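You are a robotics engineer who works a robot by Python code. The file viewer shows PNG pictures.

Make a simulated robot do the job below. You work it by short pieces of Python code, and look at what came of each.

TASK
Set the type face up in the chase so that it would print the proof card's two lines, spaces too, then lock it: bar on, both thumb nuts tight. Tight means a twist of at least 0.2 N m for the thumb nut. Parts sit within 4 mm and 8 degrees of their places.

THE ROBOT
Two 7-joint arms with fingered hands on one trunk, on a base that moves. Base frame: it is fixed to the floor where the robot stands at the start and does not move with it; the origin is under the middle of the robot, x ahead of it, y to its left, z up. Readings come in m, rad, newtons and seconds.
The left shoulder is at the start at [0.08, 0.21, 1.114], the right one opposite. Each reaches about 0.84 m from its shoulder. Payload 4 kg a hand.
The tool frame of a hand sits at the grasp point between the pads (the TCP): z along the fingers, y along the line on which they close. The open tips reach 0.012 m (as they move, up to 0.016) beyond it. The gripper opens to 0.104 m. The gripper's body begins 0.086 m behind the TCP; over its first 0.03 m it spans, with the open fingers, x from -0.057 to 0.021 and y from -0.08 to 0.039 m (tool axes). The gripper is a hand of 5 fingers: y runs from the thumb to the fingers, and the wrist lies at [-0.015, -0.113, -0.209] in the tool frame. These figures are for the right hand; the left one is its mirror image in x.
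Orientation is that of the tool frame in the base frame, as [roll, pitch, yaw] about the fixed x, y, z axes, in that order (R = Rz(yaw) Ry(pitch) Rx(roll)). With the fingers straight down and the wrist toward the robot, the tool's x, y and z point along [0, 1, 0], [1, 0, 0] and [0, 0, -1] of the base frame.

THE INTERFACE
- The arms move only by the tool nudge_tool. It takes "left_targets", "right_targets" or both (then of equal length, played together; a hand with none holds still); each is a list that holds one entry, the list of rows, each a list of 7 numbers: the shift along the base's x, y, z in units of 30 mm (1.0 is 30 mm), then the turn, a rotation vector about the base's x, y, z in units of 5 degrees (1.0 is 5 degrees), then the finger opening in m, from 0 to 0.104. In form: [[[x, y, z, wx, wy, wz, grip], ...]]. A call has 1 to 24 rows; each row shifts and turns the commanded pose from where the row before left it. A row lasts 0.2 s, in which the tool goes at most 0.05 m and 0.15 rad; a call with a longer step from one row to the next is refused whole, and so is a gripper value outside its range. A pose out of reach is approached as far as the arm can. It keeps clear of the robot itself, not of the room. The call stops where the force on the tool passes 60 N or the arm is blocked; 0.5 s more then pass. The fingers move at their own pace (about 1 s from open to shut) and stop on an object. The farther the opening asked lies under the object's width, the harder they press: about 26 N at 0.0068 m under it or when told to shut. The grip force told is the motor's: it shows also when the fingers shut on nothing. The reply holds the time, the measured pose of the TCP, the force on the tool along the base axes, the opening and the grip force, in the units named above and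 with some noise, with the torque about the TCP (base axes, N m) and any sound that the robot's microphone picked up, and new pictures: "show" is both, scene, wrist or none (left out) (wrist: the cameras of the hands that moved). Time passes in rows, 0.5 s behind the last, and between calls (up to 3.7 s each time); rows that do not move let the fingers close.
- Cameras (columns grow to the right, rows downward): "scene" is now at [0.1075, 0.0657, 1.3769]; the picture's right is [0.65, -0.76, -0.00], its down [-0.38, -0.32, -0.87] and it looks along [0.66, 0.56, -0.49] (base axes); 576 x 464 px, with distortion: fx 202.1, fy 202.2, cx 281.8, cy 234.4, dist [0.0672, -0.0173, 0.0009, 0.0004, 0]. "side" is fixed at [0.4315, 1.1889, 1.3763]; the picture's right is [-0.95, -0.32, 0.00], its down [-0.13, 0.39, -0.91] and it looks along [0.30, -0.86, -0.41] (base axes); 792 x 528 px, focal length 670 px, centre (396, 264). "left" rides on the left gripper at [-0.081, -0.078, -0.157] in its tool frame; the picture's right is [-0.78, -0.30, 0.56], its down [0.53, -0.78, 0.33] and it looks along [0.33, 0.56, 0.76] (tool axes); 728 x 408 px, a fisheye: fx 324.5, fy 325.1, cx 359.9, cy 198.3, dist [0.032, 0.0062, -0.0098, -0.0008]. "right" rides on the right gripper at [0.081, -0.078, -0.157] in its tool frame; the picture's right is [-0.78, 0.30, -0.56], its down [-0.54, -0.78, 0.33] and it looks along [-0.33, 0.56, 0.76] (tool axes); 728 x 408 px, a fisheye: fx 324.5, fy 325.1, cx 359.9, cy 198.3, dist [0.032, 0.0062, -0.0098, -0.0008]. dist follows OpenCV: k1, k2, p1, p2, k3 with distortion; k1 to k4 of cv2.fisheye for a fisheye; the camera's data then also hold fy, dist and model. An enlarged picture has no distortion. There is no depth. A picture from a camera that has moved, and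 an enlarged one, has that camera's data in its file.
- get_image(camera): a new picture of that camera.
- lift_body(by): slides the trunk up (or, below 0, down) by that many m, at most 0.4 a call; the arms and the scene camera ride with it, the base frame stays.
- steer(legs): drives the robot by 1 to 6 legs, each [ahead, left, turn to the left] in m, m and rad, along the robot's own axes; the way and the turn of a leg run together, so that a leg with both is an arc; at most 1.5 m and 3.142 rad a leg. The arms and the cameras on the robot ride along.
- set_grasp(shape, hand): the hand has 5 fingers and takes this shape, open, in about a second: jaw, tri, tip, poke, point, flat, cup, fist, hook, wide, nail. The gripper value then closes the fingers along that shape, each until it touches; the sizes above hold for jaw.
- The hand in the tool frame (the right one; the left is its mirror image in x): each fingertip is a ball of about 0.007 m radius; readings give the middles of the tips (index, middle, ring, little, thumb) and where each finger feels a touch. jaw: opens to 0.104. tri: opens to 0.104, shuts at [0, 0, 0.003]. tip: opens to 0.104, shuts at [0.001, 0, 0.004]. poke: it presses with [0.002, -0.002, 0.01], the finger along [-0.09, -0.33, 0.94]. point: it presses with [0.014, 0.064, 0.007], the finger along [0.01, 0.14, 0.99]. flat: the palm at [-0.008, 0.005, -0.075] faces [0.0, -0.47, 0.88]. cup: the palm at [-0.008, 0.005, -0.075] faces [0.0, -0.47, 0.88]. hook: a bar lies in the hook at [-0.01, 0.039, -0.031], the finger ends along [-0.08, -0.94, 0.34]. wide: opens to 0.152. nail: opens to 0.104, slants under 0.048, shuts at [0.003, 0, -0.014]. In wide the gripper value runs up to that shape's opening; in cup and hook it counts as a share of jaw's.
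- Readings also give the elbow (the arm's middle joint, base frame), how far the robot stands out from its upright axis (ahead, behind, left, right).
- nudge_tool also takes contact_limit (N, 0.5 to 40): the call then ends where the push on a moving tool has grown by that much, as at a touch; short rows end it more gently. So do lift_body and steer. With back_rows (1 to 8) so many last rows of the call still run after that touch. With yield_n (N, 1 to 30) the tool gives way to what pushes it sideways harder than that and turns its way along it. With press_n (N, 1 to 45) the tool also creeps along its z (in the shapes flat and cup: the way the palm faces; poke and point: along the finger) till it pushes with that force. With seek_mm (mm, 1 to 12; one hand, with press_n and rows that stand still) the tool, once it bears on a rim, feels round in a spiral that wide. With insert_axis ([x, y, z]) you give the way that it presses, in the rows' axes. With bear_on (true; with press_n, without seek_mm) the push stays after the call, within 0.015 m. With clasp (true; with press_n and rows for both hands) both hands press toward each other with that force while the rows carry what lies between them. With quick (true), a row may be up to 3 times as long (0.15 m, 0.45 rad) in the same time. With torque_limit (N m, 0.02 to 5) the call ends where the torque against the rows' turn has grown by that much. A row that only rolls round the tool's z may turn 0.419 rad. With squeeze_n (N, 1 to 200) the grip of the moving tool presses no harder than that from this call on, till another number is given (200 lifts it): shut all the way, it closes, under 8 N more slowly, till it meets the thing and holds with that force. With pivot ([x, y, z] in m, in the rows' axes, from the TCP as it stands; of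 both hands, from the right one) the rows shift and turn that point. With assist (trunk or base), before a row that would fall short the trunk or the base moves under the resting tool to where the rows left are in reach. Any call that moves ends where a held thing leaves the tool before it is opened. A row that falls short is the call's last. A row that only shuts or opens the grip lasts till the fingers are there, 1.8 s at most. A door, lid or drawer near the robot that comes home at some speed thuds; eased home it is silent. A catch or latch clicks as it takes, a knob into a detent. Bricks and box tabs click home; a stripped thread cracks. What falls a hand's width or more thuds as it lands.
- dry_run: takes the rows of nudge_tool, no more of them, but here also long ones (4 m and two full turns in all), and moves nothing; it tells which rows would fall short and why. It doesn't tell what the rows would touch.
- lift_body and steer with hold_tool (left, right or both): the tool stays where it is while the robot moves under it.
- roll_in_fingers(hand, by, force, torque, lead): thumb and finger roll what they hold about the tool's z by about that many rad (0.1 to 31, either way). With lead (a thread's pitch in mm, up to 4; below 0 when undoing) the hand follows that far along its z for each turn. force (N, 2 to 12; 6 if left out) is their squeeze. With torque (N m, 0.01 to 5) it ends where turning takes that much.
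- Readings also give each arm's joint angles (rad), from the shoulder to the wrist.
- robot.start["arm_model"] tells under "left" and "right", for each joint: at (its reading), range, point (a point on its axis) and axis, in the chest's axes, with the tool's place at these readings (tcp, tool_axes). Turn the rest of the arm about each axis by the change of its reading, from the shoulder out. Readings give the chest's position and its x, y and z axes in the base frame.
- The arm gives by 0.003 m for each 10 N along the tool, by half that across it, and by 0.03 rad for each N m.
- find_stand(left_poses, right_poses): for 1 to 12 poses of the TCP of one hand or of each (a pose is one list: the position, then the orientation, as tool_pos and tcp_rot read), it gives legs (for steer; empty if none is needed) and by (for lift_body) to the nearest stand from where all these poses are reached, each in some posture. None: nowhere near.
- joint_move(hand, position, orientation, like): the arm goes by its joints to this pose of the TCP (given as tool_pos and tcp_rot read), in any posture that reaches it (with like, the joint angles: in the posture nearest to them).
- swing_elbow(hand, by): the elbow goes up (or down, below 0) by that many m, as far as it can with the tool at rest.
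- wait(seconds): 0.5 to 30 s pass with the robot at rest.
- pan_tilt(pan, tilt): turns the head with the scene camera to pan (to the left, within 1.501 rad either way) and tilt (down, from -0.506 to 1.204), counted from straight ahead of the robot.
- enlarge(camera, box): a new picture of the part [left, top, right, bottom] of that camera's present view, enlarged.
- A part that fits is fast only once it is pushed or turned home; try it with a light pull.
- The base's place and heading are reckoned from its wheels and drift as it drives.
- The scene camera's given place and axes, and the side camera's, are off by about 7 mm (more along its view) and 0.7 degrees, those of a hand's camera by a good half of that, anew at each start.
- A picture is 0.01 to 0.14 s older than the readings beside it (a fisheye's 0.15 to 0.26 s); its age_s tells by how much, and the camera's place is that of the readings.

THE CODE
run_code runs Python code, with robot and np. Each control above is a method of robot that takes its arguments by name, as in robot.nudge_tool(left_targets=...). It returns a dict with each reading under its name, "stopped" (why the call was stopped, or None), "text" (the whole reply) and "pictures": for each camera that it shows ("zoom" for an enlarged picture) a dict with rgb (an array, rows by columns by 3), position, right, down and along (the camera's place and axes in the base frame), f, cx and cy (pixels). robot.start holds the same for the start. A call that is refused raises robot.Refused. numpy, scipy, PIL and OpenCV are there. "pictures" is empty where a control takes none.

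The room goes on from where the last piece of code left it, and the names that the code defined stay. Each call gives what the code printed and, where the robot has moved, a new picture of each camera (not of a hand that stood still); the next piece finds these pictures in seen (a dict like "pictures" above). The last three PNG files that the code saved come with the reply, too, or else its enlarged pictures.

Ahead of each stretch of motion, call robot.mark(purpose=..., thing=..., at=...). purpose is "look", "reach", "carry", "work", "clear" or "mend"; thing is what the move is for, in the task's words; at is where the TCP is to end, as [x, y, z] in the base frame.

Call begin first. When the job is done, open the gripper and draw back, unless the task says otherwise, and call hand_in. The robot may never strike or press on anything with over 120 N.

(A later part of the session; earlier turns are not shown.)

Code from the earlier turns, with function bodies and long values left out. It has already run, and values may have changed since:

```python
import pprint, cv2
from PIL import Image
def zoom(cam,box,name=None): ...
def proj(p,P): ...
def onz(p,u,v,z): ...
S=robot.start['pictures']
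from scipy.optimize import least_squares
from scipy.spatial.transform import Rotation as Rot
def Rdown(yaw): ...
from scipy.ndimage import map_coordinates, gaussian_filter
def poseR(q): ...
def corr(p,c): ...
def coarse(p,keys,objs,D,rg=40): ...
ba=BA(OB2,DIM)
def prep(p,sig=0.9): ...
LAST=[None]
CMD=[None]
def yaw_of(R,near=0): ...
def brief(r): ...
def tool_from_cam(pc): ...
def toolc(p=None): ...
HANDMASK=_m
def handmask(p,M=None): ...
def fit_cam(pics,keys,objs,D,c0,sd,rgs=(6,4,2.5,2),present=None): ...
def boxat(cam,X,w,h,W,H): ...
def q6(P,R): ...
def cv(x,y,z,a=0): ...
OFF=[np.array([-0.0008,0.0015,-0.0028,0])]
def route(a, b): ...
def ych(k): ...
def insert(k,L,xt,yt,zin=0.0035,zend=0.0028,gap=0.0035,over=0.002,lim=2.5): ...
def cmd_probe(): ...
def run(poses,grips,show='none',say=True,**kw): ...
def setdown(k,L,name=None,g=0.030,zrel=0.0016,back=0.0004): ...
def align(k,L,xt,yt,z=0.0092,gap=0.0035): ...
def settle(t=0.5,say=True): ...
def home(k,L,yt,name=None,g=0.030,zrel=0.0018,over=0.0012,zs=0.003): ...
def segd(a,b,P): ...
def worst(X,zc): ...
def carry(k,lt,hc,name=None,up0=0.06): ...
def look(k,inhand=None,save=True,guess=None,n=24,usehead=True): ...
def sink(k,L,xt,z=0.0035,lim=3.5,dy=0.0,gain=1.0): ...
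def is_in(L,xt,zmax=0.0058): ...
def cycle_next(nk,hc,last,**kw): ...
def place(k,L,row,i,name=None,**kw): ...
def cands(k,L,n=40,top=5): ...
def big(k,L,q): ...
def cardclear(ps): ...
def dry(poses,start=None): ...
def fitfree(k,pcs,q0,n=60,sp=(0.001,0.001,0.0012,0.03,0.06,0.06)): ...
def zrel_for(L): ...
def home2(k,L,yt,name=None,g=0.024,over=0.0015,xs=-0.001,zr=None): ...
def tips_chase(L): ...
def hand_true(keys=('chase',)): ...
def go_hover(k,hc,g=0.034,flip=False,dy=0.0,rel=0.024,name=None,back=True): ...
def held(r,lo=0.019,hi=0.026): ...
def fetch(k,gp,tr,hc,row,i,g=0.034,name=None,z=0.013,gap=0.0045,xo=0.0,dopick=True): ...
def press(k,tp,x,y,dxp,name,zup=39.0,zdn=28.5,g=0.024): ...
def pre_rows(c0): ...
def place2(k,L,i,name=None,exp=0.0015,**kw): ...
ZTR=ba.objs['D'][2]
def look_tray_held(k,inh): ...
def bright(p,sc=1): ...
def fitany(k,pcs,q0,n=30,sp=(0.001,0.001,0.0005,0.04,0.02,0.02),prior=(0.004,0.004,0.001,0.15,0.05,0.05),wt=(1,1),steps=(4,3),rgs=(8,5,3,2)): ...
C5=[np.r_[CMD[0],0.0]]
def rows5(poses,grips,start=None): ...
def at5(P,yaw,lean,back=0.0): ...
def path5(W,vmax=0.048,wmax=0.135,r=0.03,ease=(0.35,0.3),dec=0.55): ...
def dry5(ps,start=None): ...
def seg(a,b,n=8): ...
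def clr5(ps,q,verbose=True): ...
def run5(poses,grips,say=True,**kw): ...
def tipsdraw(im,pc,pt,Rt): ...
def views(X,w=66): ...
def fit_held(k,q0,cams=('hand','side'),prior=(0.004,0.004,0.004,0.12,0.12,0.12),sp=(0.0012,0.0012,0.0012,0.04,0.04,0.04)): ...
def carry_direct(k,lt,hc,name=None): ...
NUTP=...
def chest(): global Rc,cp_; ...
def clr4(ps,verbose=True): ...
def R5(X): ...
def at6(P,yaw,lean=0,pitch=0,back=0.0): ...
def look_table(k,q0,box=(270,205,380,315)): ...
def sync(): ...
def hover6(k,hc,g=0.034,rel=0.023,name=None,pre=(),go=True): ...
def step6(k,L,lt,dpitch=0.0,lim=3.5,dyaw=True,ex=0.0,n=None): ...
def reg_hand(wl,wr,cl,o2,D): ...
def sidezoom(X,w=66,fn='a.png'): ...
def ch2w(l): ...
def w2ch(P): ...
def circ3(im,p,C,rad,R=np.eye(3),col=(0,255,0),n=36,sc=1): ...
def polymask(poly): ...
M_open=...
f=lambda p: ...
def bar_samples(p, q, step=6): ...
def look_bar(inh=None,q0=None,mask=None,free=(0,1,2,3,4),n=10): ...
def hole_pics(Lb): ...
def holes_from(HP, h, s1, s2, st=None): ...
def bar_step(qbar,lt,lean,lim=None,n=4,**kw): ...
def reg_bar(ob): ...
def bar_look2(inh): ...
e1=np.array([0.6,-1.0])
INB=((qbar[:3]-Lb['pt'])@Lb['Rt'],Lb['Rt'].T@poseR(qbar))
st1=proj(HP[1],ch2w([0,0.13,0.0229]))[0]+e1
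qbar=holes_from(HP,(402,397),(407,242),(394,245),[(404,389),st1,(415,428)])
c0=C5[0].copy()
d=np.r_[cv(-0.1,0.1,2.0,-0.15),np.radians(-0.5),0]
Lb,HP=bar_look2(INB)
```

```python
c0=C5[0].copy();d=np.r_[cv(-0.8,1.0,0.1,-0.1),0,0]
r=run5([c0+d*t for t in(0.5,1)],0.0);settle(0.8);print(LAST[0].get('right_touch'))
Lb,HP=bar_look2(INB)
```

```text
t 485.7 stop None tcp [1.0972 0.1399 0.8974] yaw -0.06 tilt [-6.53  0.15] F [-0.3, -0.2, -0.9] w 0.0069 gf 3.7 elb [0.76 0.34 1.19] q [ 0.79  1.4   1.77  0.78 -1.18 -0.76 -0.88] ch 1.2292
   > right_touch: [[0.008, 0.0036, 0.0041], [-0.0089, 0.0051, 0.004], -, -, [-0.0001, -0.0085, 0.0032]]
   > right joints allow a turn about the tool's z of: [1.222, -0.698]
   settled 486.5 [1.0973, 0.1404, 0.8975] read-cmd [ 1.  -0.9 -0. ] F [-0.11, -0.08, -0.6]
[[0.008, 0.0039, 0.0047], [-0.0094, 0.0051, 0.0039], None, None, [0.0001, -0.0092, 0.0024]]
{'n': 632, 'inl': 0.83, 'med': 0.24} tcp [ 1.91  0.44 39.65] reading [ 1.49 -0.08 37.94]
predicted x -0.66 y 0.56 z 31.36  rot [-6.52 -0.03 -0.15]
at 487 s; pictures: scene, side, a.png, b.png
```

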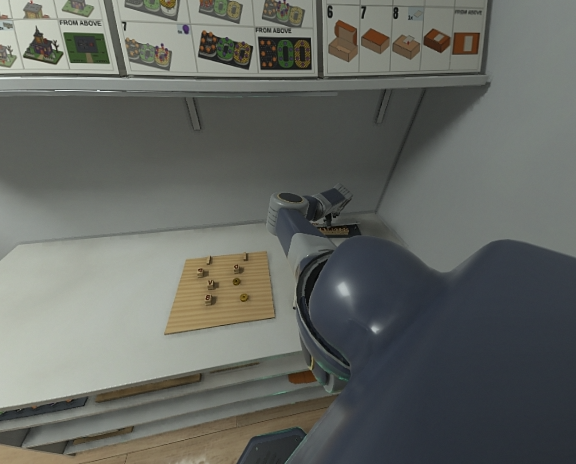

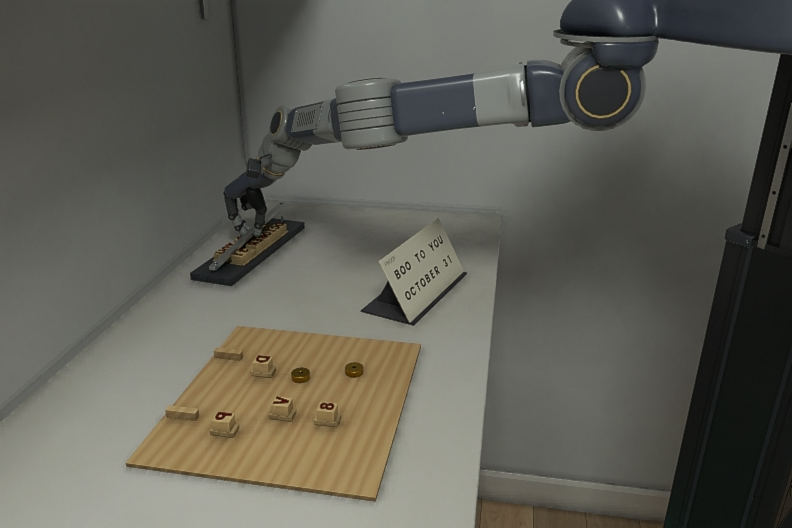

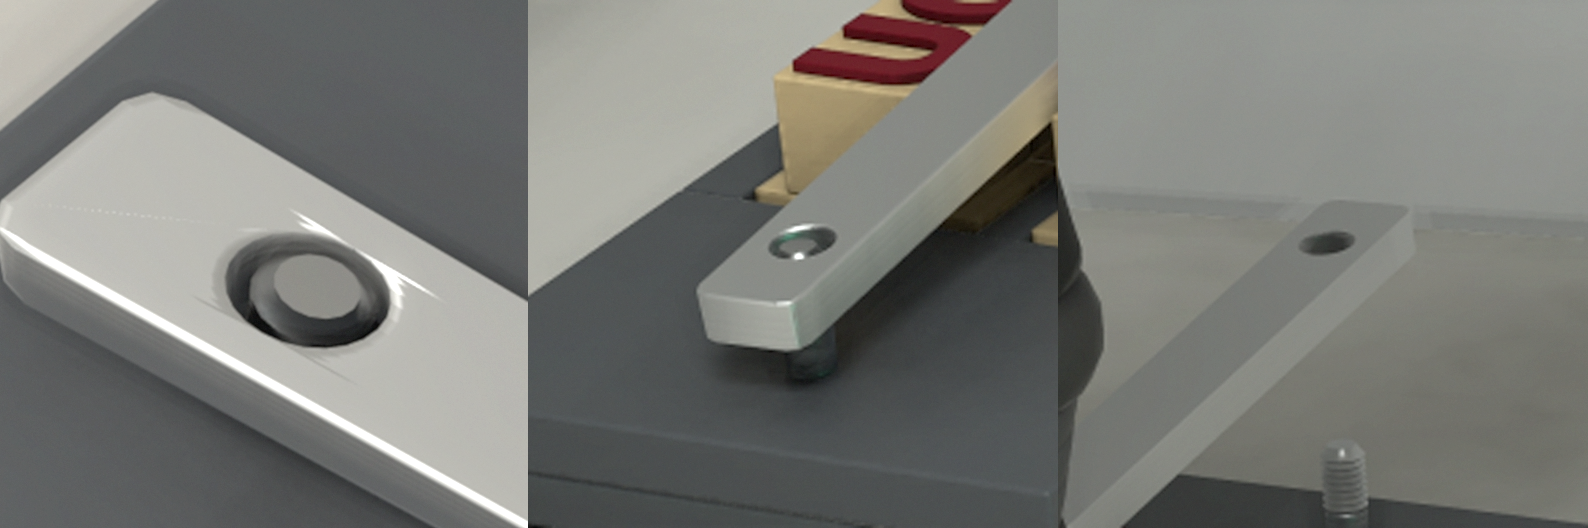

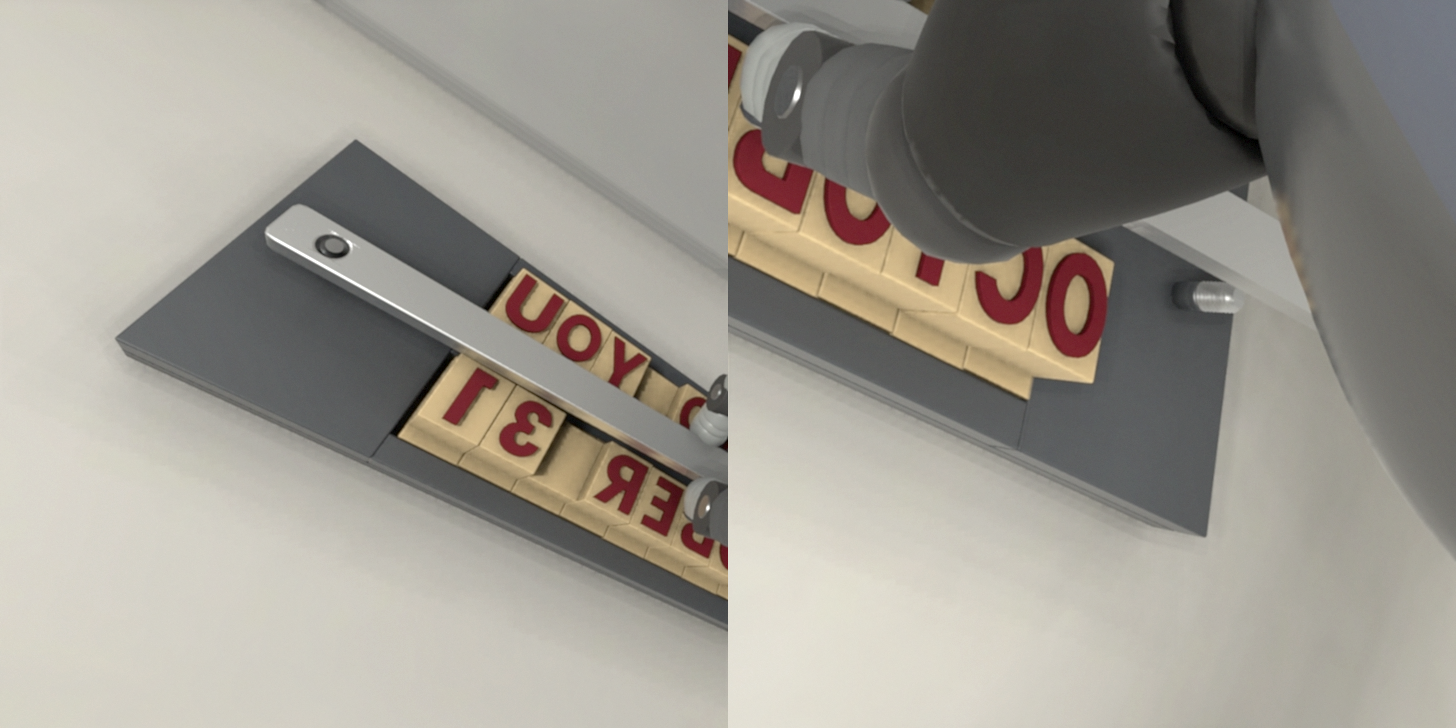

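```python
c0=C5[0].copy();robot.mark(purpose='clear',thing='bar',at=[float(x) for x in c0[:3]])
r=run5([c0],0.020);settle(0.5);print(LAST[0].get('right_touch'))
a=zoom('side',[178,196,318,289]);b=zoom('right',[60,50,350,340]);c=zoom('right',[330,255,480,405])
Image.fromarray(bright(a)).save('a.png');Image.fromarray(np.hstack([bright(b),bright(c)])).save('b.png')
```

```text
t 488.0 stop None tcp [1.0972 0.1404 0.8977] yaw -0.06 tilt [-6.53  0.15] F [-0.2, -0.2, 0.2] w 0.0183 gf 0.0 elb [0.76 0.33 1.19] q [ 0.79  1.4   1.77  0.78 -1.18 -0.76 -0.88] ch 1.2292
   > right_mean force: [0.12, -0.23, -0.25]
   > right joints allow a turn about the tool's z of: [1.222, -0.698]
   settled 488.5 [1.0972, 0.1404, 0.8977] read-cmd [ 0.9 -0.9  0.2] F [-0.05, -0.18, -0.06]
None
at 489 s; pictures: scene, right, side, a.png, b.png
```

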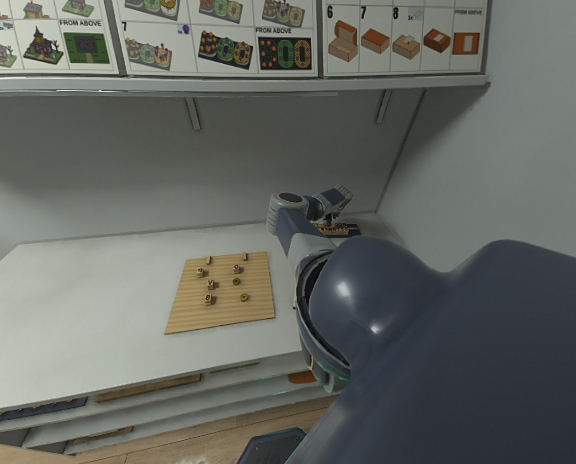

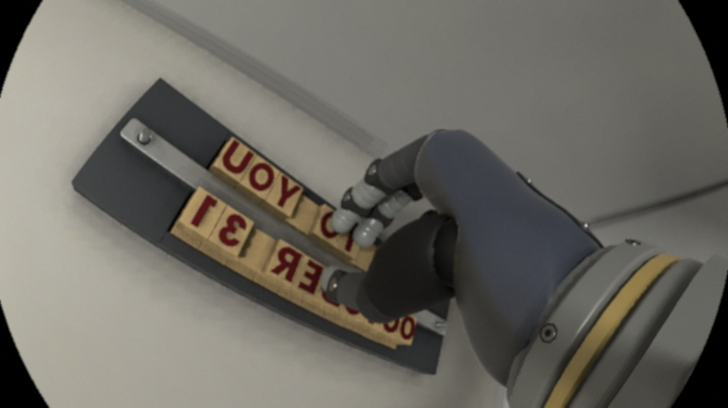

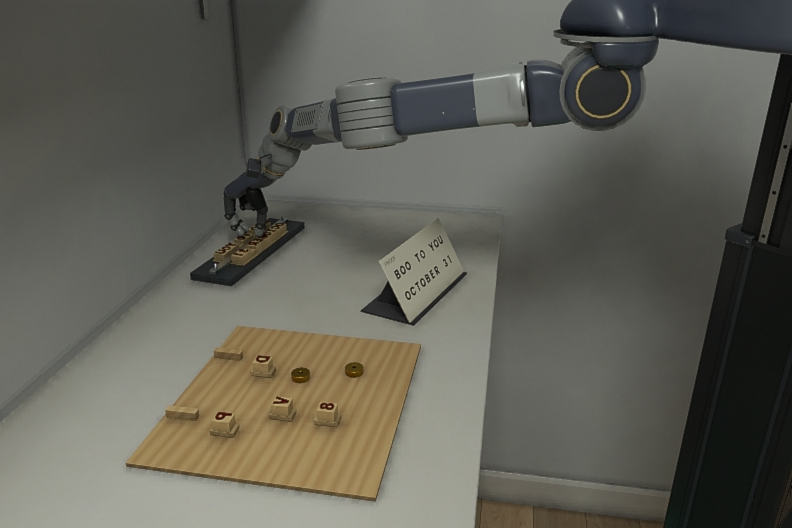

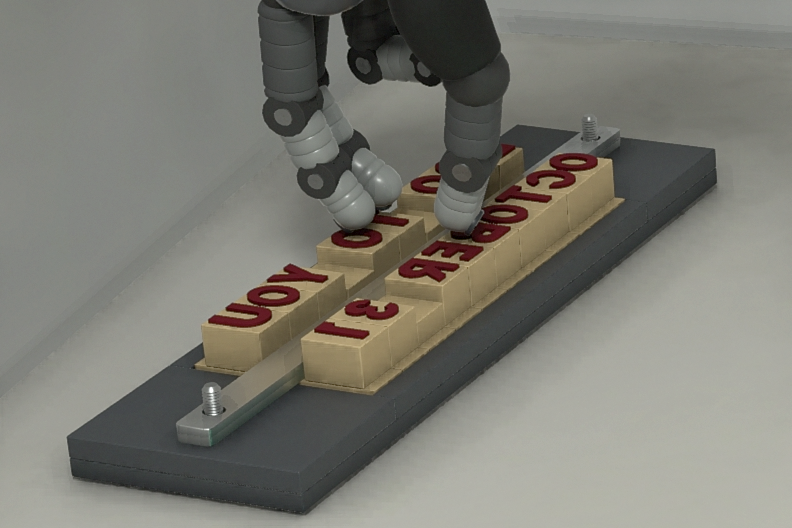

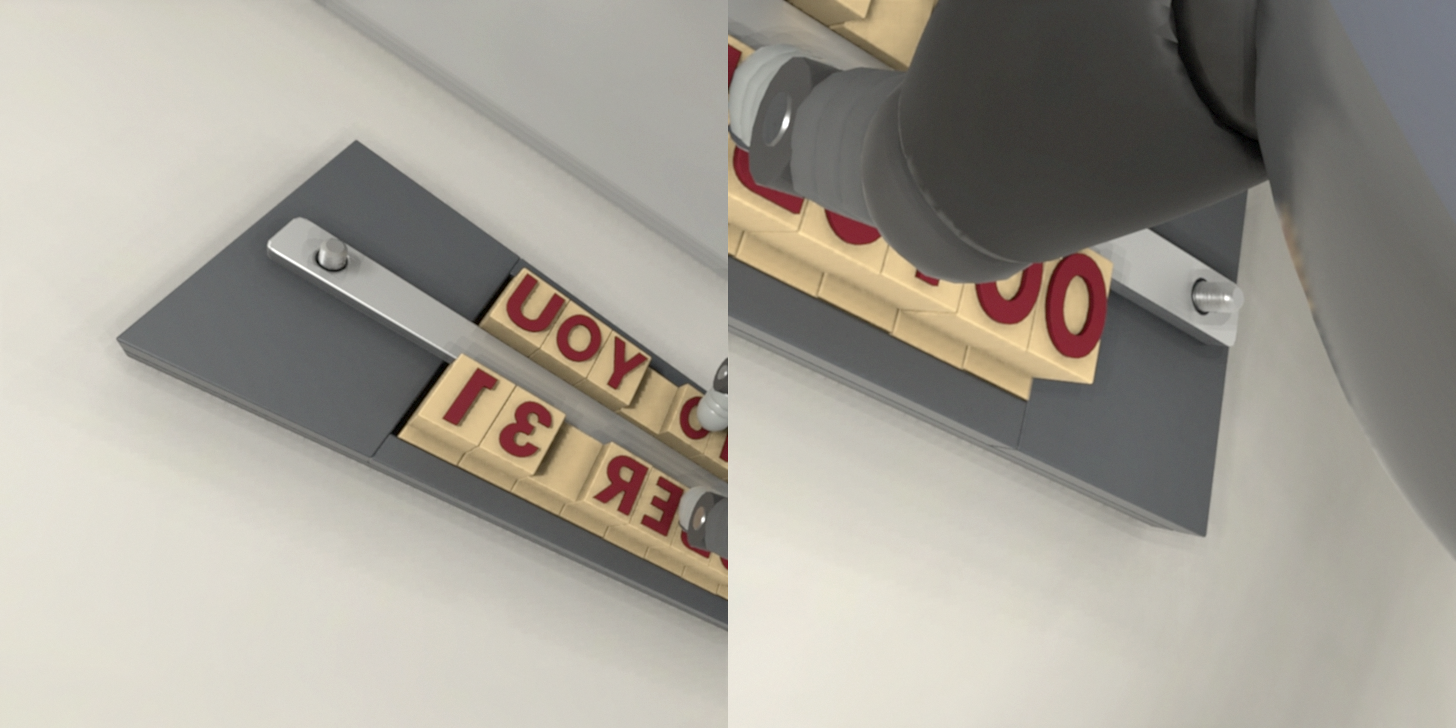

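```python
ND=dict(R=0.0120,H=0.009,r=0.0032)
def brassmap(p):
    if 'br' not in p:
        im=p['rgb'].astype(np.float32);p['br']=gaussian_filter(np.log((im[...,0]+im[...,1])/2+8)-np.log(im[...,2]+8),1.0);p['lum']=gaussian_filter(np.log(im.mean(-1)+10),1.0)
    return p
def nut_edges(p,q,N):
    # silhouette edges of the 12-sided nut and the rim of its hole: points, outward neighbours
    R=poseR(q);o=(np.array(p['position'])-q[:3])@R;a=(np.arange(12)+0.5)*np.pi/6;V=np.c_[np.cos(a),np.sin(a)];out=[]
    n=np.c_[np.cos(a+np.pi/12),np.sin(a+np.pi/12)];vis=((o[:2]-V*N['R'])*n).sum(1)>0
    for i in range(12):
        j=(i+1)%12;z=0 if vis[i] else 1
        for t in np.linspace(0.2,0.8,4): out.append((*(V[i]*(1-t)+V[j]*t),z,*(V[j]-V[i]),0,0))
        if vis[i]!=vis[j]:
            for t in np.linspace(0.2,0.8,5): out.append((*V[j],t,0,0,1,0))
    for b in np.arange(24)*np.pi/12: out.append((np.cos(b),np.sin(b),1,-np.sin(b),np.cos(b),0,1))
    return np.array(out)
def nut_pts(E,q,N):
    s=np.where(E[:,6:7]>0,N['r'],N['R']);return np.c_[E[:,:2]*s,E[:,2]*N['H']]@poseR(q).T+q[:3]
def nut_meas(p,q,N,rg,hole=True):
    brassmap(p);E=nut_edges(p,q,N)
    if not hole: E=E[E[:,6]==0]
    X=nut_pts(E,q,N);uv=proj(p,X);tg=proj(p,X+E[:,3:6]@poseR(q).T*1e-5)-uv;tg/=np.linalg.norm(tg,axis=1)[:,None];n=np.c_[-tg[:,1],tg[:,0]]
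    cen=np.where(E[:,6:7]>0,proj(p,q[:3]+poseR(q)[:,2]*N['H']),proj(p,q[:3]+poseR(q)[:,2]*N['H']/2));n*=np.sign(((uv-cen)*n).sum(1))[:,None]
    d=np.arange(-rg-1,rg+1.01,0.5);G=uv[:,None]+d[None,:,None]*n[:,None];f=lambda M:map_coordinates(M,[G[...,1],G[...,0]],order=1,mode='nearest')
    pb,pl=f(p['br']),f(p['lum']);g=np.where(E[:,6:7]>0,np.abs(pl[:,2:]-pl[:,:-2]),pb[:,:-2]-pb[:,2:]);d=d[1:-1]
    j=np.clip((g*np.exp(-0.5*(d/(0.8*rg))**2)).argmax(1),1,len(d)-2);i=np.arange(len(j));a,b,c=g[i,j-1],g[i,j],g[i,j+1];off=d[j]+0.5*np.clip(0.5*(a-c)/(a-2*b+c-1e-12),-1,1)
    m=uv+off[:,None]*n;h,w=p['br'].shape;ok=(b>0.03)&(m[:,0]>3)&(m[:,0]<w-4)&(m[:,1]>3)&(m[:,1]<h-4)
    if 'mask' in p: ok&=~p['mask'][np.clip(m[:,1].astype(int),0,h-1),np.clip(m[:,0].astype(int),0,w-1)]
    return E[ok],m[ok],n[ok]
def fit_nut(pcs,q,N,free=(0,1,3),dims=(),rgs=(1.6,0.9,0.5,0.35),prior=None,holes=None):
    q=np.array(q,float);N=dict(N);free=list(free);q0=q.copy();holes=holes or [True]*len(pcs)
    sc=[p['f']/np.linalg.norm(p['position']-q[:3])*1e-3 for p in pcs]
    for rg in rgs:
        Ms=[nut_meas(p,q,N,max(2,rg*s),h) for p,s,h in zip(pcs,sc,holes)]
        def un(x): qq=q.copy();qq[free]=x[:len(free)];return qq,dict(N,**dict(zip(dims,x[len(free):])))
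        def f(x):
            qq,NN=un(x);r=[((proj(p,nut_pts(E,qq,NN))-m)*n).sum(1)/s/0.12 for p,(E,m,n),s in zip(pcs,Ms,sc) if len(E)]
            if prior is not None: r.append(np.tile((qq-q0)[free]/np.array(prior)[free]*0.3,10))
            return np.concatenate(r)
        s_=least_squares(f,np.r_[q[free],[N[d] for d in dims]],loss='cauchy',f_scale=max(1,rg*2),x_scale=[0.001 if i<3 else 0.05 for i in free]+[0.001]*len(dims));q,N=un(s_.x)
    per=[(len(E),int((np.abs(((proj(p,nut_pts(E,q,N))-m)*n).sum(1)/s)<0.15).sum())) if len(E) else (0,0) for p,(E,m,n),s in zip(pcs,Ms,sc)]
    return q,N,per
def draw_nut(p,q,N,size=420,half=0.022,**kw):
    im=bright(p).copy();E=nut_edges(p,q,N);uv=proj(p,nut_pts(E,q,N));u,v=proj(p,q[:3]+[0,0,N['H']/2])[0];hw=half*p['f']/np.linalg.norm(p['position']-q[:3]);s=size/2/hw
    im=cv2.warpAffine(im,np.array([[s,0,size/2-s*u],[0,s,size/2-s*v]]),(size,size),flags=cv2.INTER_CUBIC)
    for a,b in (uv-[u,v])*s+size/2: cv2.circle(im,(int(a*16),int(b*16)),16,(0,255,255),-1,cv2.LINE_AA,4)
    return im
sdn=corr(prep(zoom('side',[262,330,394,418])),ba.cam['side']);NP=[]
for e,pres in zip(NUTP,(['R','S2','8','V','3','D','1'],['8','V','3','D','P','1'])):
    w=handmask(prep(e['w']));ob={j:(ba.objs[j] if j!='S2' else np.array([0.7181,0.526,0.8574,0.1975])) for j in pres+['tray']}
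    c=ba.cam['hand'].copy();d,sc=coarse(corr(w,c),pres,ob,ba.D,rg=10);c[:2]-=d/w['f']*0.22
    c,info=fit_cam([w],pres+['tray'],ob,ba.D,c,[0.002]*3+[0.003]*3,rgs=(5,3,2));print(info);NP.append({k:corr(e[k],c) for k in'ab'})
NUT={};ims=[]
for k,(u,v) in zip('ab',((301,375),(354,369))):
    X=onz(corr(S['side'],ba.cam['side']),u,v,ZTR+0.0045);pcs=[NP[0][k],NP[1][k],sdn];best=None
    for ph in np.arange(4)*np.pi/24:
        a=fit_nut(pcs,np.r_[X[:2],ZTR,ph,0,0],ND,free=(0,1,2,3),dims=('R','H','r'),rgs=(2.5,1.6,0.9,0.5,0.35),holes=[True,True,False])
        if best is None or sum(x[1] for x in a[2])>sum(x[1] for x in best[2]): best=a
    print(k,best[0],np.degrees(best[0][3]),{j:round(x*1000,2) for j,x in best[1].items()},best[2]);NUT[k]=best[0];ims.append(np.hstack([draw_nut(p,best[0],best[1]) for p in pcs]))
Image.fromarray(np.vstack(ims)).save('a.png')
```

```text
{'n': 647, 'inl': 0.82, 'med': 0.29}
{'n': 453, 'inl': 0.89, 'med': 0.28}
a [0.7992 0.5089 0.8573 0.0719 0.     0.    ] 4.120778457764505 {'R': np.float64(12.95), 'H': np.float64(9.26), 'r': np.float64(3.37)} [(77, 72), (81, 70), (58, 30)]
b [0.7358 0.4714 0.8571 0.1299 0.     0.    ] 7.440624926625491 {'R': np.float64(12.8), 'H': np.float64(9.31), 'r': np.float64(3.37)} [(82, 51), (81, 54), (58, 28)]
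at 489 s; pictures: a.png
```

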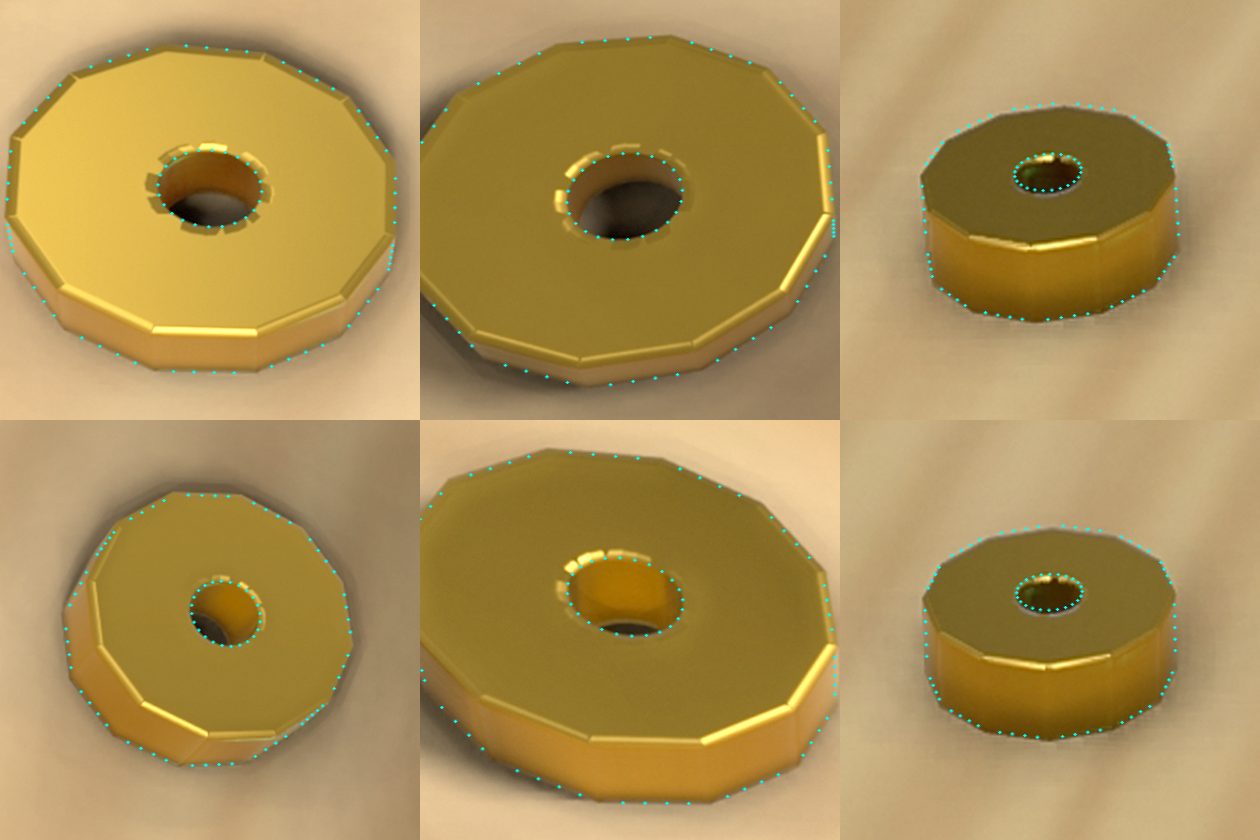

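```python
ND=dict(R=0.0129,H=0.0093,r=0.00337)
qn=NUT['a'];yaw=np.degrees(qn[3])-30
hov=at6(np.r_[qn[:2],ZTR+0.030]+OFF[0][:3]*[1,0.5,0.7],yaw,0,-2.5)
c0=C5[0].copy();up=c0+[0,0,0.05,0,0,0];via=(up+hov)/2;via[:3]=route(up[:4],hov[:4])[:3];via[2]=0.96
ps=path5([c0,up,via,hov+[0,0,0.045,0,0,0],hov],r=[0.03,0.1,0.03],ease=(0.25,0.3));t=dry5(ps);print(len(ps),t,cardclear(ps[:,:4]));chest();clr5(ps,np.array(LAST[0]['right_joint angles']));assert t.startswith('every')
robot.mark(purpose='reach',thing='first thumb nut',at=[float(x) for x in qn[:3]+[0,0,0.012]])
r=run5(ps,[0.020]*2+[0.036]*(len(ps)-2));assert not r['stopped']
r=robot.set_grasp(shape='tip',hand='right');LAST[0]=r;brief(r);print(r['right_fingertips'])
```

```text
15 every row is in reach 0.11697719127090604
card 0.124 cam 0.168 knuckles 0.057 arm 0.096 elbow end [0.39 0.55 1.17] q [-0.82  1.36  1.87  1.64 -1.83 -0.73  0.8 ] cam at [0.757 0.619 1.043]
t 492.7 stop None tcp [0.7961 0.5088 0.8907] yaw -25.49 tilt [-0.95 -2.25] F [0.6, 0.3, -0.3] w 0.0325 gf 0.0 elb [0.39 0.55 1.17] q [-0.82  1.35  1.88  1.66 -1.78 -0.72  0.76] ch 1.2318
   > right joints allow a turn about the tool's z of: [2.269, -0.175]
t 493.6 stop None tcp [0.7961 0.5088 0.8907] yaw -25.48 tilt [-1.05 -2.2 ] F [0.6, -1.0, 0.6] w 0.1001 gf 0.1 elb [0.39 0.55 1.17] q [-0.82  1.35  1.88  1.66 -1.78 -0.72  0.76] ch 1.2318
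[[0.0011, 0.0541, 0.0039], [-0.0096, -0.0047, -0.0438], [-0.0253, -0.0069, -0.0549], [-0.0369, -0.0077, -0.0621], [-0.0004, -0.0589, 0.0023]]
at 494 s; pictures: scene, right, side
```

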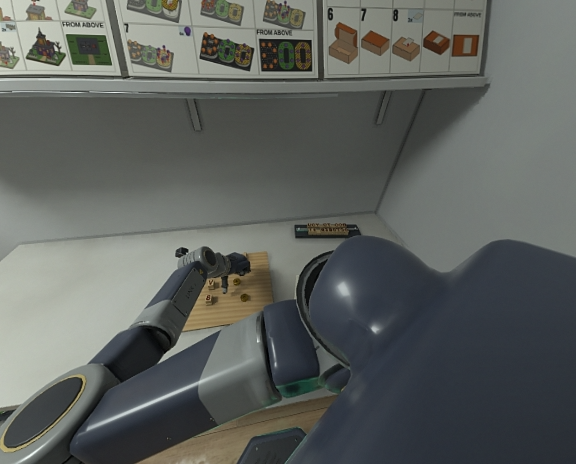

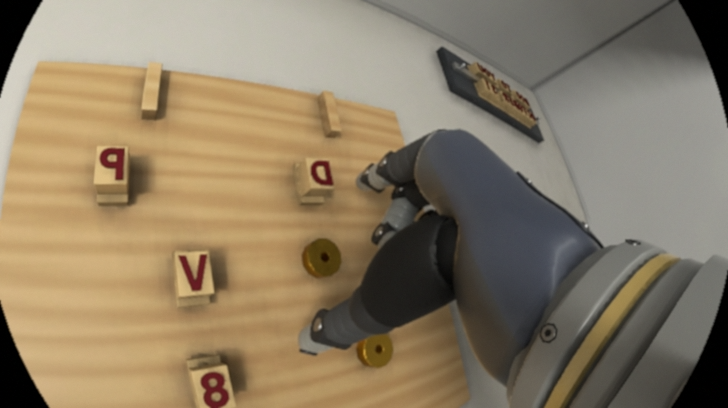

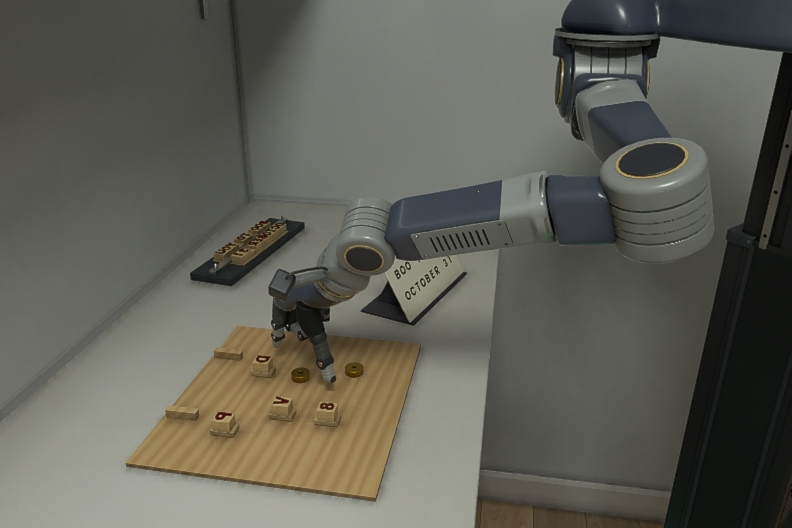

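```python
Image.fromarray(np.hstack([bright(zoom('scene',[288,205,368,255]))[:360],cv2.resize(bright(zoom('side',[182,205,314,293])),(540,360),interpolation=cv2.INTER_AREA)])).save('b.png')
def look_nut_tray(k,mask,pres=('P','V','D','8')):
    raw=robot.get_image(camera='right')['pictures']['right'];w=handmask(prep(zoom('right',[70,60,420,408])),mask);pres=list(pres);ob={j:ba.objs[j] for j in pres+['tray']}
    c=ba.cam['hand'].copy();d,sc=coarse(corr(w,c),pres,ob,ba.D,rg=10);c[:2]-=d/w['f']*0.22
    c,info=fit_cam([w],pres+['tray'],ob,ba.D,c,[0.002]*3+[0.003]*3,rgs=(5,3,2));pt,Rt=tool_from_cam(corr(raw,c))
    u,v=proj(corr(raw,c),NUT[k][:3]+[0,0,0.005])[0];z=corr(handmask(zoom('right',[u-45,v-45,u+45,v+45]),mask),c)
    q,N,per=fit_nut([z],NUT[k],ND,free=(0,1,3));print(info,'nut moved',np.round((q-NUT[k])[:2]*1000,2),np.degrees(q[3]),per,'true-cmd',np.round((pt-C5[0][:3])*1000,2),'nut in tool',np.round((q[:3]-pt)@Rt*1000,1),'tilt',np.round(np.degrees(Rot.from_matrix(Rt@Rdown(yaw_of(Rt)).T).as_rotvec()),2))
    Image.fromarray(draw_nut(z,q,ND)).save('a.png');return q,pt,Rt
q,pt,Rt=look_nut_tray('a',M_open)
```

```text
{'n': 481, 'inl': 0.89, 'med': 0.34} nut moved [0.06 0.31] 3.3770634367952623 [(80, 60)] true-cmd [0.27 0.48 3.51] nut in tool [ 0.6 -0.2 36. ] tilt [-0.94 -2.11  0.  ]
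at 494 s; pictures: b.png, a.png
```

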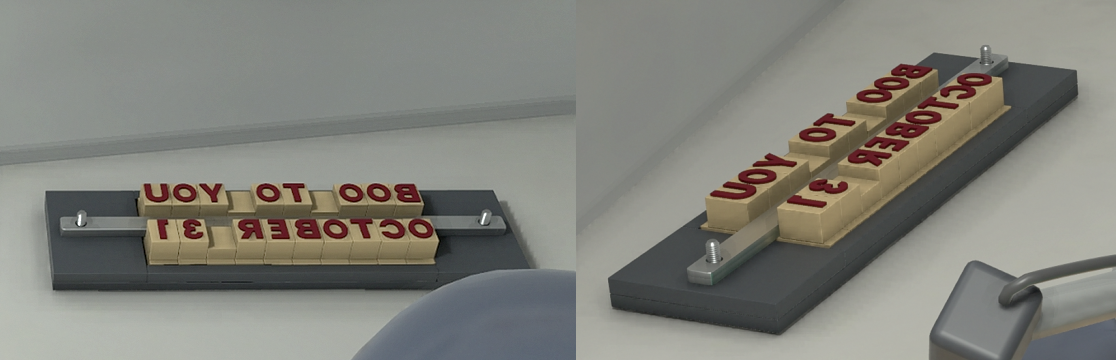

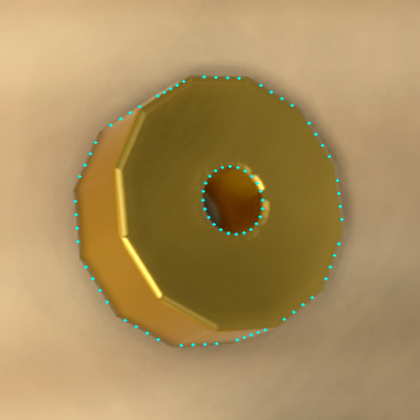

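```python
def down_on_nut(q,pt,Rt,g=0.035):
    c0=C5[0].copy();tg=q[:3]+[0,0,0.0095]-Rt@[0.0003,-0.0008,0.004];dy=(q[3]-yaw_of(Rt)+np.pi/12)%(np.pi/6)-np.pi/12;d=np.r_[tg-pt,dy,0,0];print(np.round(d[:3]*1000,2),np.degrees(dy))
    r=run5([c0+d*np.array([a,a,b,a,0,0]) for a,b in[(0.5,0.12),(0.9,0.35),(1,0.65),(1,0.88),(1,1)]],g,say=False);assert not r['stopped']
    c0=C5[0].copy();r=run5([c0+[0,0,-z,0,0,0] for z in(0.0008,0.0016,0.0023,0.003)],g,contact_limit=2.0)
    if r['stopped']: print(sync());C5[0][:3]=CMD[0][:3]
    settle();print(LAST[0].get('right_touch'))
down_on_nut(q,pt,Rt)
def nut_views(X):
    a=zoom('right',[285,195,395,305]);b=zoom('side',boxat('side',X,54,36,792,528));h=zoom('scene',boxat('head',X,36,29,576,464))
    f=lambda p:cv2.resize(bright(p),(int(p['rgb'].shape[1]*400/p['rgb'].shape[0]),400),interpolation=cv2.INTER_AREA)
    Image.fromarray(np.hstack([f(a),f(b),f(h)])).save('b.png')
nut_views(q[:3]+[0,0,0.01]);q,pt,Rt=look_nut_tray('a',HANDMASK)
```

```text
[  1.88  -0.53 -22.45] -1.307389583518987
t 496.1 stop stopped in row 2 (right hand): the force on the tool changed by as much as was asked; the commanded pose now lies on the row's line, as far along as the tool got tcp [0.8005 0.5088 0.8694] yaw -26.75 tilt [-1.07 -2.26] F [0.4, -0.3, 1.0] w 0.0371 gf 0.1 elb [0.4  0.55 1.16] q [-0.8   1.32  1.9   1.61 -1.8  -0.71  0.83] ch 1.2288
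   > right_touch: [-, -, -, -, [0.0035, -0.0289, 0.0112]]
   > right joints allow a turn about the tool's z of: [2.269, -0.175]
   > stopped in row 2 (right hand): the force on the tool changed by as much as was asked; the commanded pose now lies on the row's line, as far along as the tool got
[-0.0001 -0.0002  0.0045]
   settled 496.6 [0.7996, 0.5069, 0.8699] read-cmd [ 0.3 -1.1  1.1] F [0.6, 0.08, 1.91]
[None, None, None, None, [0.0044, -0.0285, 0.0118]]
{'n': 500, 'inl': 0.83, 'med': 0.32} nut moved [0.18 0.96] 3.6448888139346027 [(62, 51)] true-cmd [1.64 0.79 2.49] nut in tool [ 0.2 -2.5 13.9] tilt [-0.95 -2.28  0.  ]
at 497 s; pictures: scene, right, side, b.png, a.png
```

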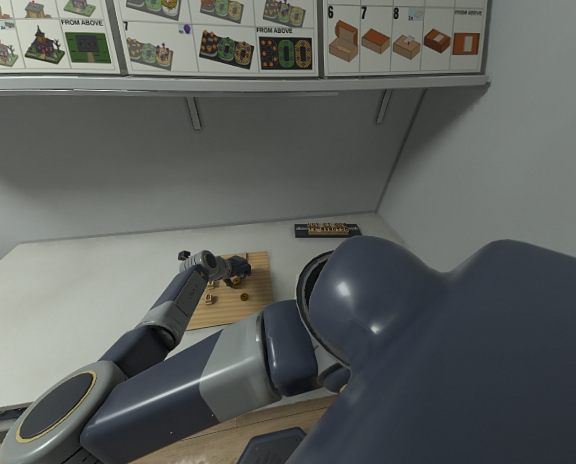

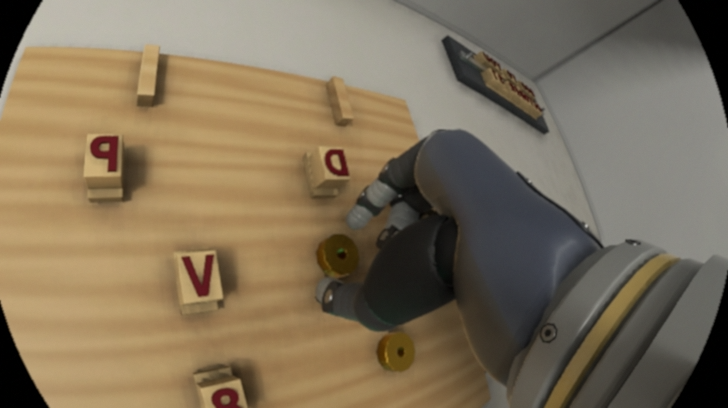

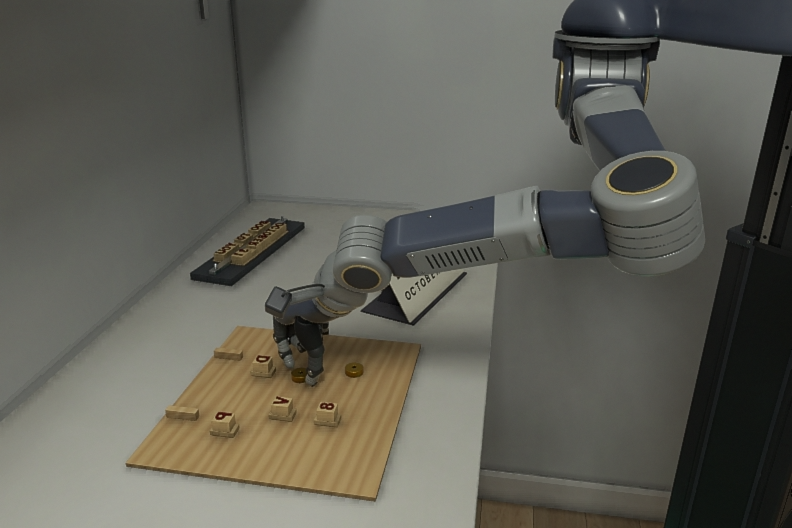

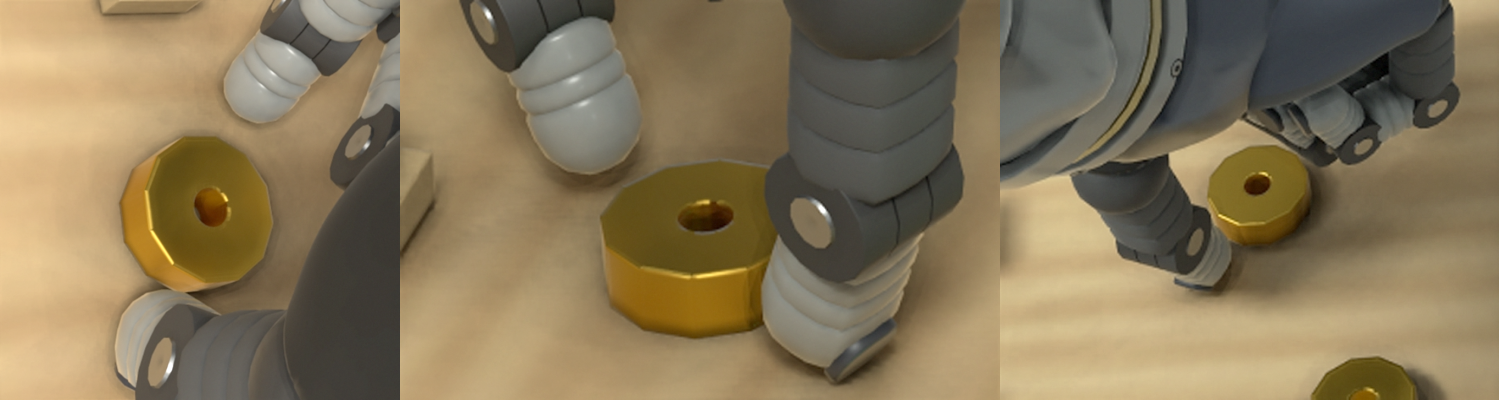

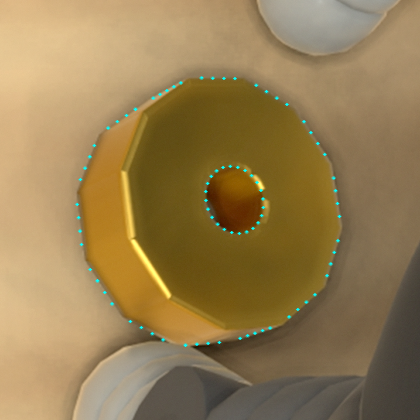

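```python
c0=C5[0].copy();d=np.array([0,0,-0.0009,0,0,np.radians(1.8)])
r=run5([c0+d*0.6,c0+d,c0+d],[0.035,0.035,0.0],squeeze_n=6);settle();print(LAST[0].get('right_touch'),LAST[0]['right_fingertips'])
def nut_inhand(q0=None,inh=None,size=420):
    raw=robot.get_image(camera='right')['pictures']['right'];pt,Rt=toolc(raw);z=corr(handmask(zoom('right',[290,195,390,295])),ba.cam['hand'])
    q0=q6(pt+Rt@inh[0],Rt@inh[1]);best=None
    for dy in(0,-0.001,0.001):
        qq=q0.copy();qq[:3]+=Rt[:,1]*dy;a=fit_nut([z],qq,ND,free=range(6),prior=[0.002,0.002,0.002,0.2,0.06,0.06],rgs=(2,1.2,0.7,0.4))
        if best is None or a[2][0][1]>best[2][0][1]: best=a
    q=best[0];out=((q[:3]-pt)@Rt,Rt.T@poseR(q));hc_=proj(z,q[:3]+poseR(q)[:,2]*ND['H'])[0]
    print('nut in hand',np.round(out[0]*1000,2),'axis in tool',np.round(out[1][:,2],3),best[2],'hole px',np.round(hc_,1));return out,draw_nut(z,q,ND,size=size)
INN=((q[:3]-pt)@Rt+[0,0.0006,-0.0009],Rot.from_rotvec([0,0,0]).as_matrix()@R5(C5[0]).T@poseR(q));INN,i1=nut_inhand(inh=INN)
robot.mark(purpose='carry',thing='first thumb nut onto the left stud',at=[float(x) for x in ch2w([0,0.13,0.034])])
c0=C5[0].copy();r=run5([c0+[0,0,z,0,0,0] for z in(0.002,0.0045,0.0065)],0.0);settle();print(LAST[0].get('right_touch'));I2,i2=nut_inhand(inh=INN)
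settle(1.0);I3,i3=nut_inhand(inh=I2);Image.fromarray(np.hstack([i1,i2,i3])).save('a.png');nut_views(q[:3]+[0,0,0.012])
```

```text
t 498.7 stop None tcp [0.7991 0.5076 0.8691] yaw -27.21 tilt [-0.31 -0.85] F [-1.0, -0.4, 1.3] w 0.0217 gf 6.5 elb [0.4  0.55 1.16] q [-0.78  1.34  1.91  1.61 -1.79 -0.72  0.8 ] ch 1.2288
   > right_touch: [[0.0008, 0.0118, 0.0038], -, -, -, [0.0006, -0.015, 0.0064]]
   > right joints allow a turn about the tool's z of: [2.269, -0.175]
   settled 499.2 [0.7991, 0.5076, 0.8691] read-cmd [-0.2 -0.4  1.2] F [-0.4, 0.15, 1.29]
[[0.0012, 0.0127, 0.0039], None, None, None, [0.0005, -0.0146, 0.0052]] [[0.001, 0.0161, 0.0046], [-0.0083, -0.0039, -0.0549], [-0.0256, -0.0062, -0.063], [-0.036, -0.0076, -0.0679], [-0.0002, -0.0187, 0.0028]]
nut in hand [-0.47  0.32 16.23] axis in tool [ 0.009  0.016 -1.   ] [(60, 50)] hole px [385.3 400.3]
t 500.2 stop None tcp [0.7988 0.5066 0.875 ] yaw -27.32 tilt [-0.49 -0.82] F [0.1, -0.3, -0.6] w 0.0207 gf 5.7 elb [0.4  0.55 1.17] q [-0.78  1.35  1.9   1.62 -1.79 -0.73  0.79] ch 1.2288
   > right_touch: [[0.001, 0.0113, 0.0047], -, -, -, [0.0003, -0.0118, 0.0028]]
   > right joints allow a turn about the tool's z of: [2.269, -0.175]
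   settled 500.7 [0.7987, 0.5066, 0.8749] read-cmd [-0.6 -1.4  0.5] F [0.18, -0.01, -0.5]
[[0.0016, 0.0118, 0.004], None, None, None, [-0.0009, -0.0121, 0.0019]]
nut in hand [-0.38  0.55 16.28] axis in tool [-0.003 -0.006 -1.   ] [(57, 45)] hole px [385.4 400.2]
   settled 501.7 [0.7987, 0.5066, 0.8748] read-cmd [-0.6 -1.4  0.4] F [0.04, 0.35, -0.49]
nut in hand [-0.37  0.51 16.24] axis in tool [-0.003 -0.003 -1.   ] [(57, 46)] hole px [385.5 400.2]
at 502 s; pictures: scene, right, side, a.png, b.png
```

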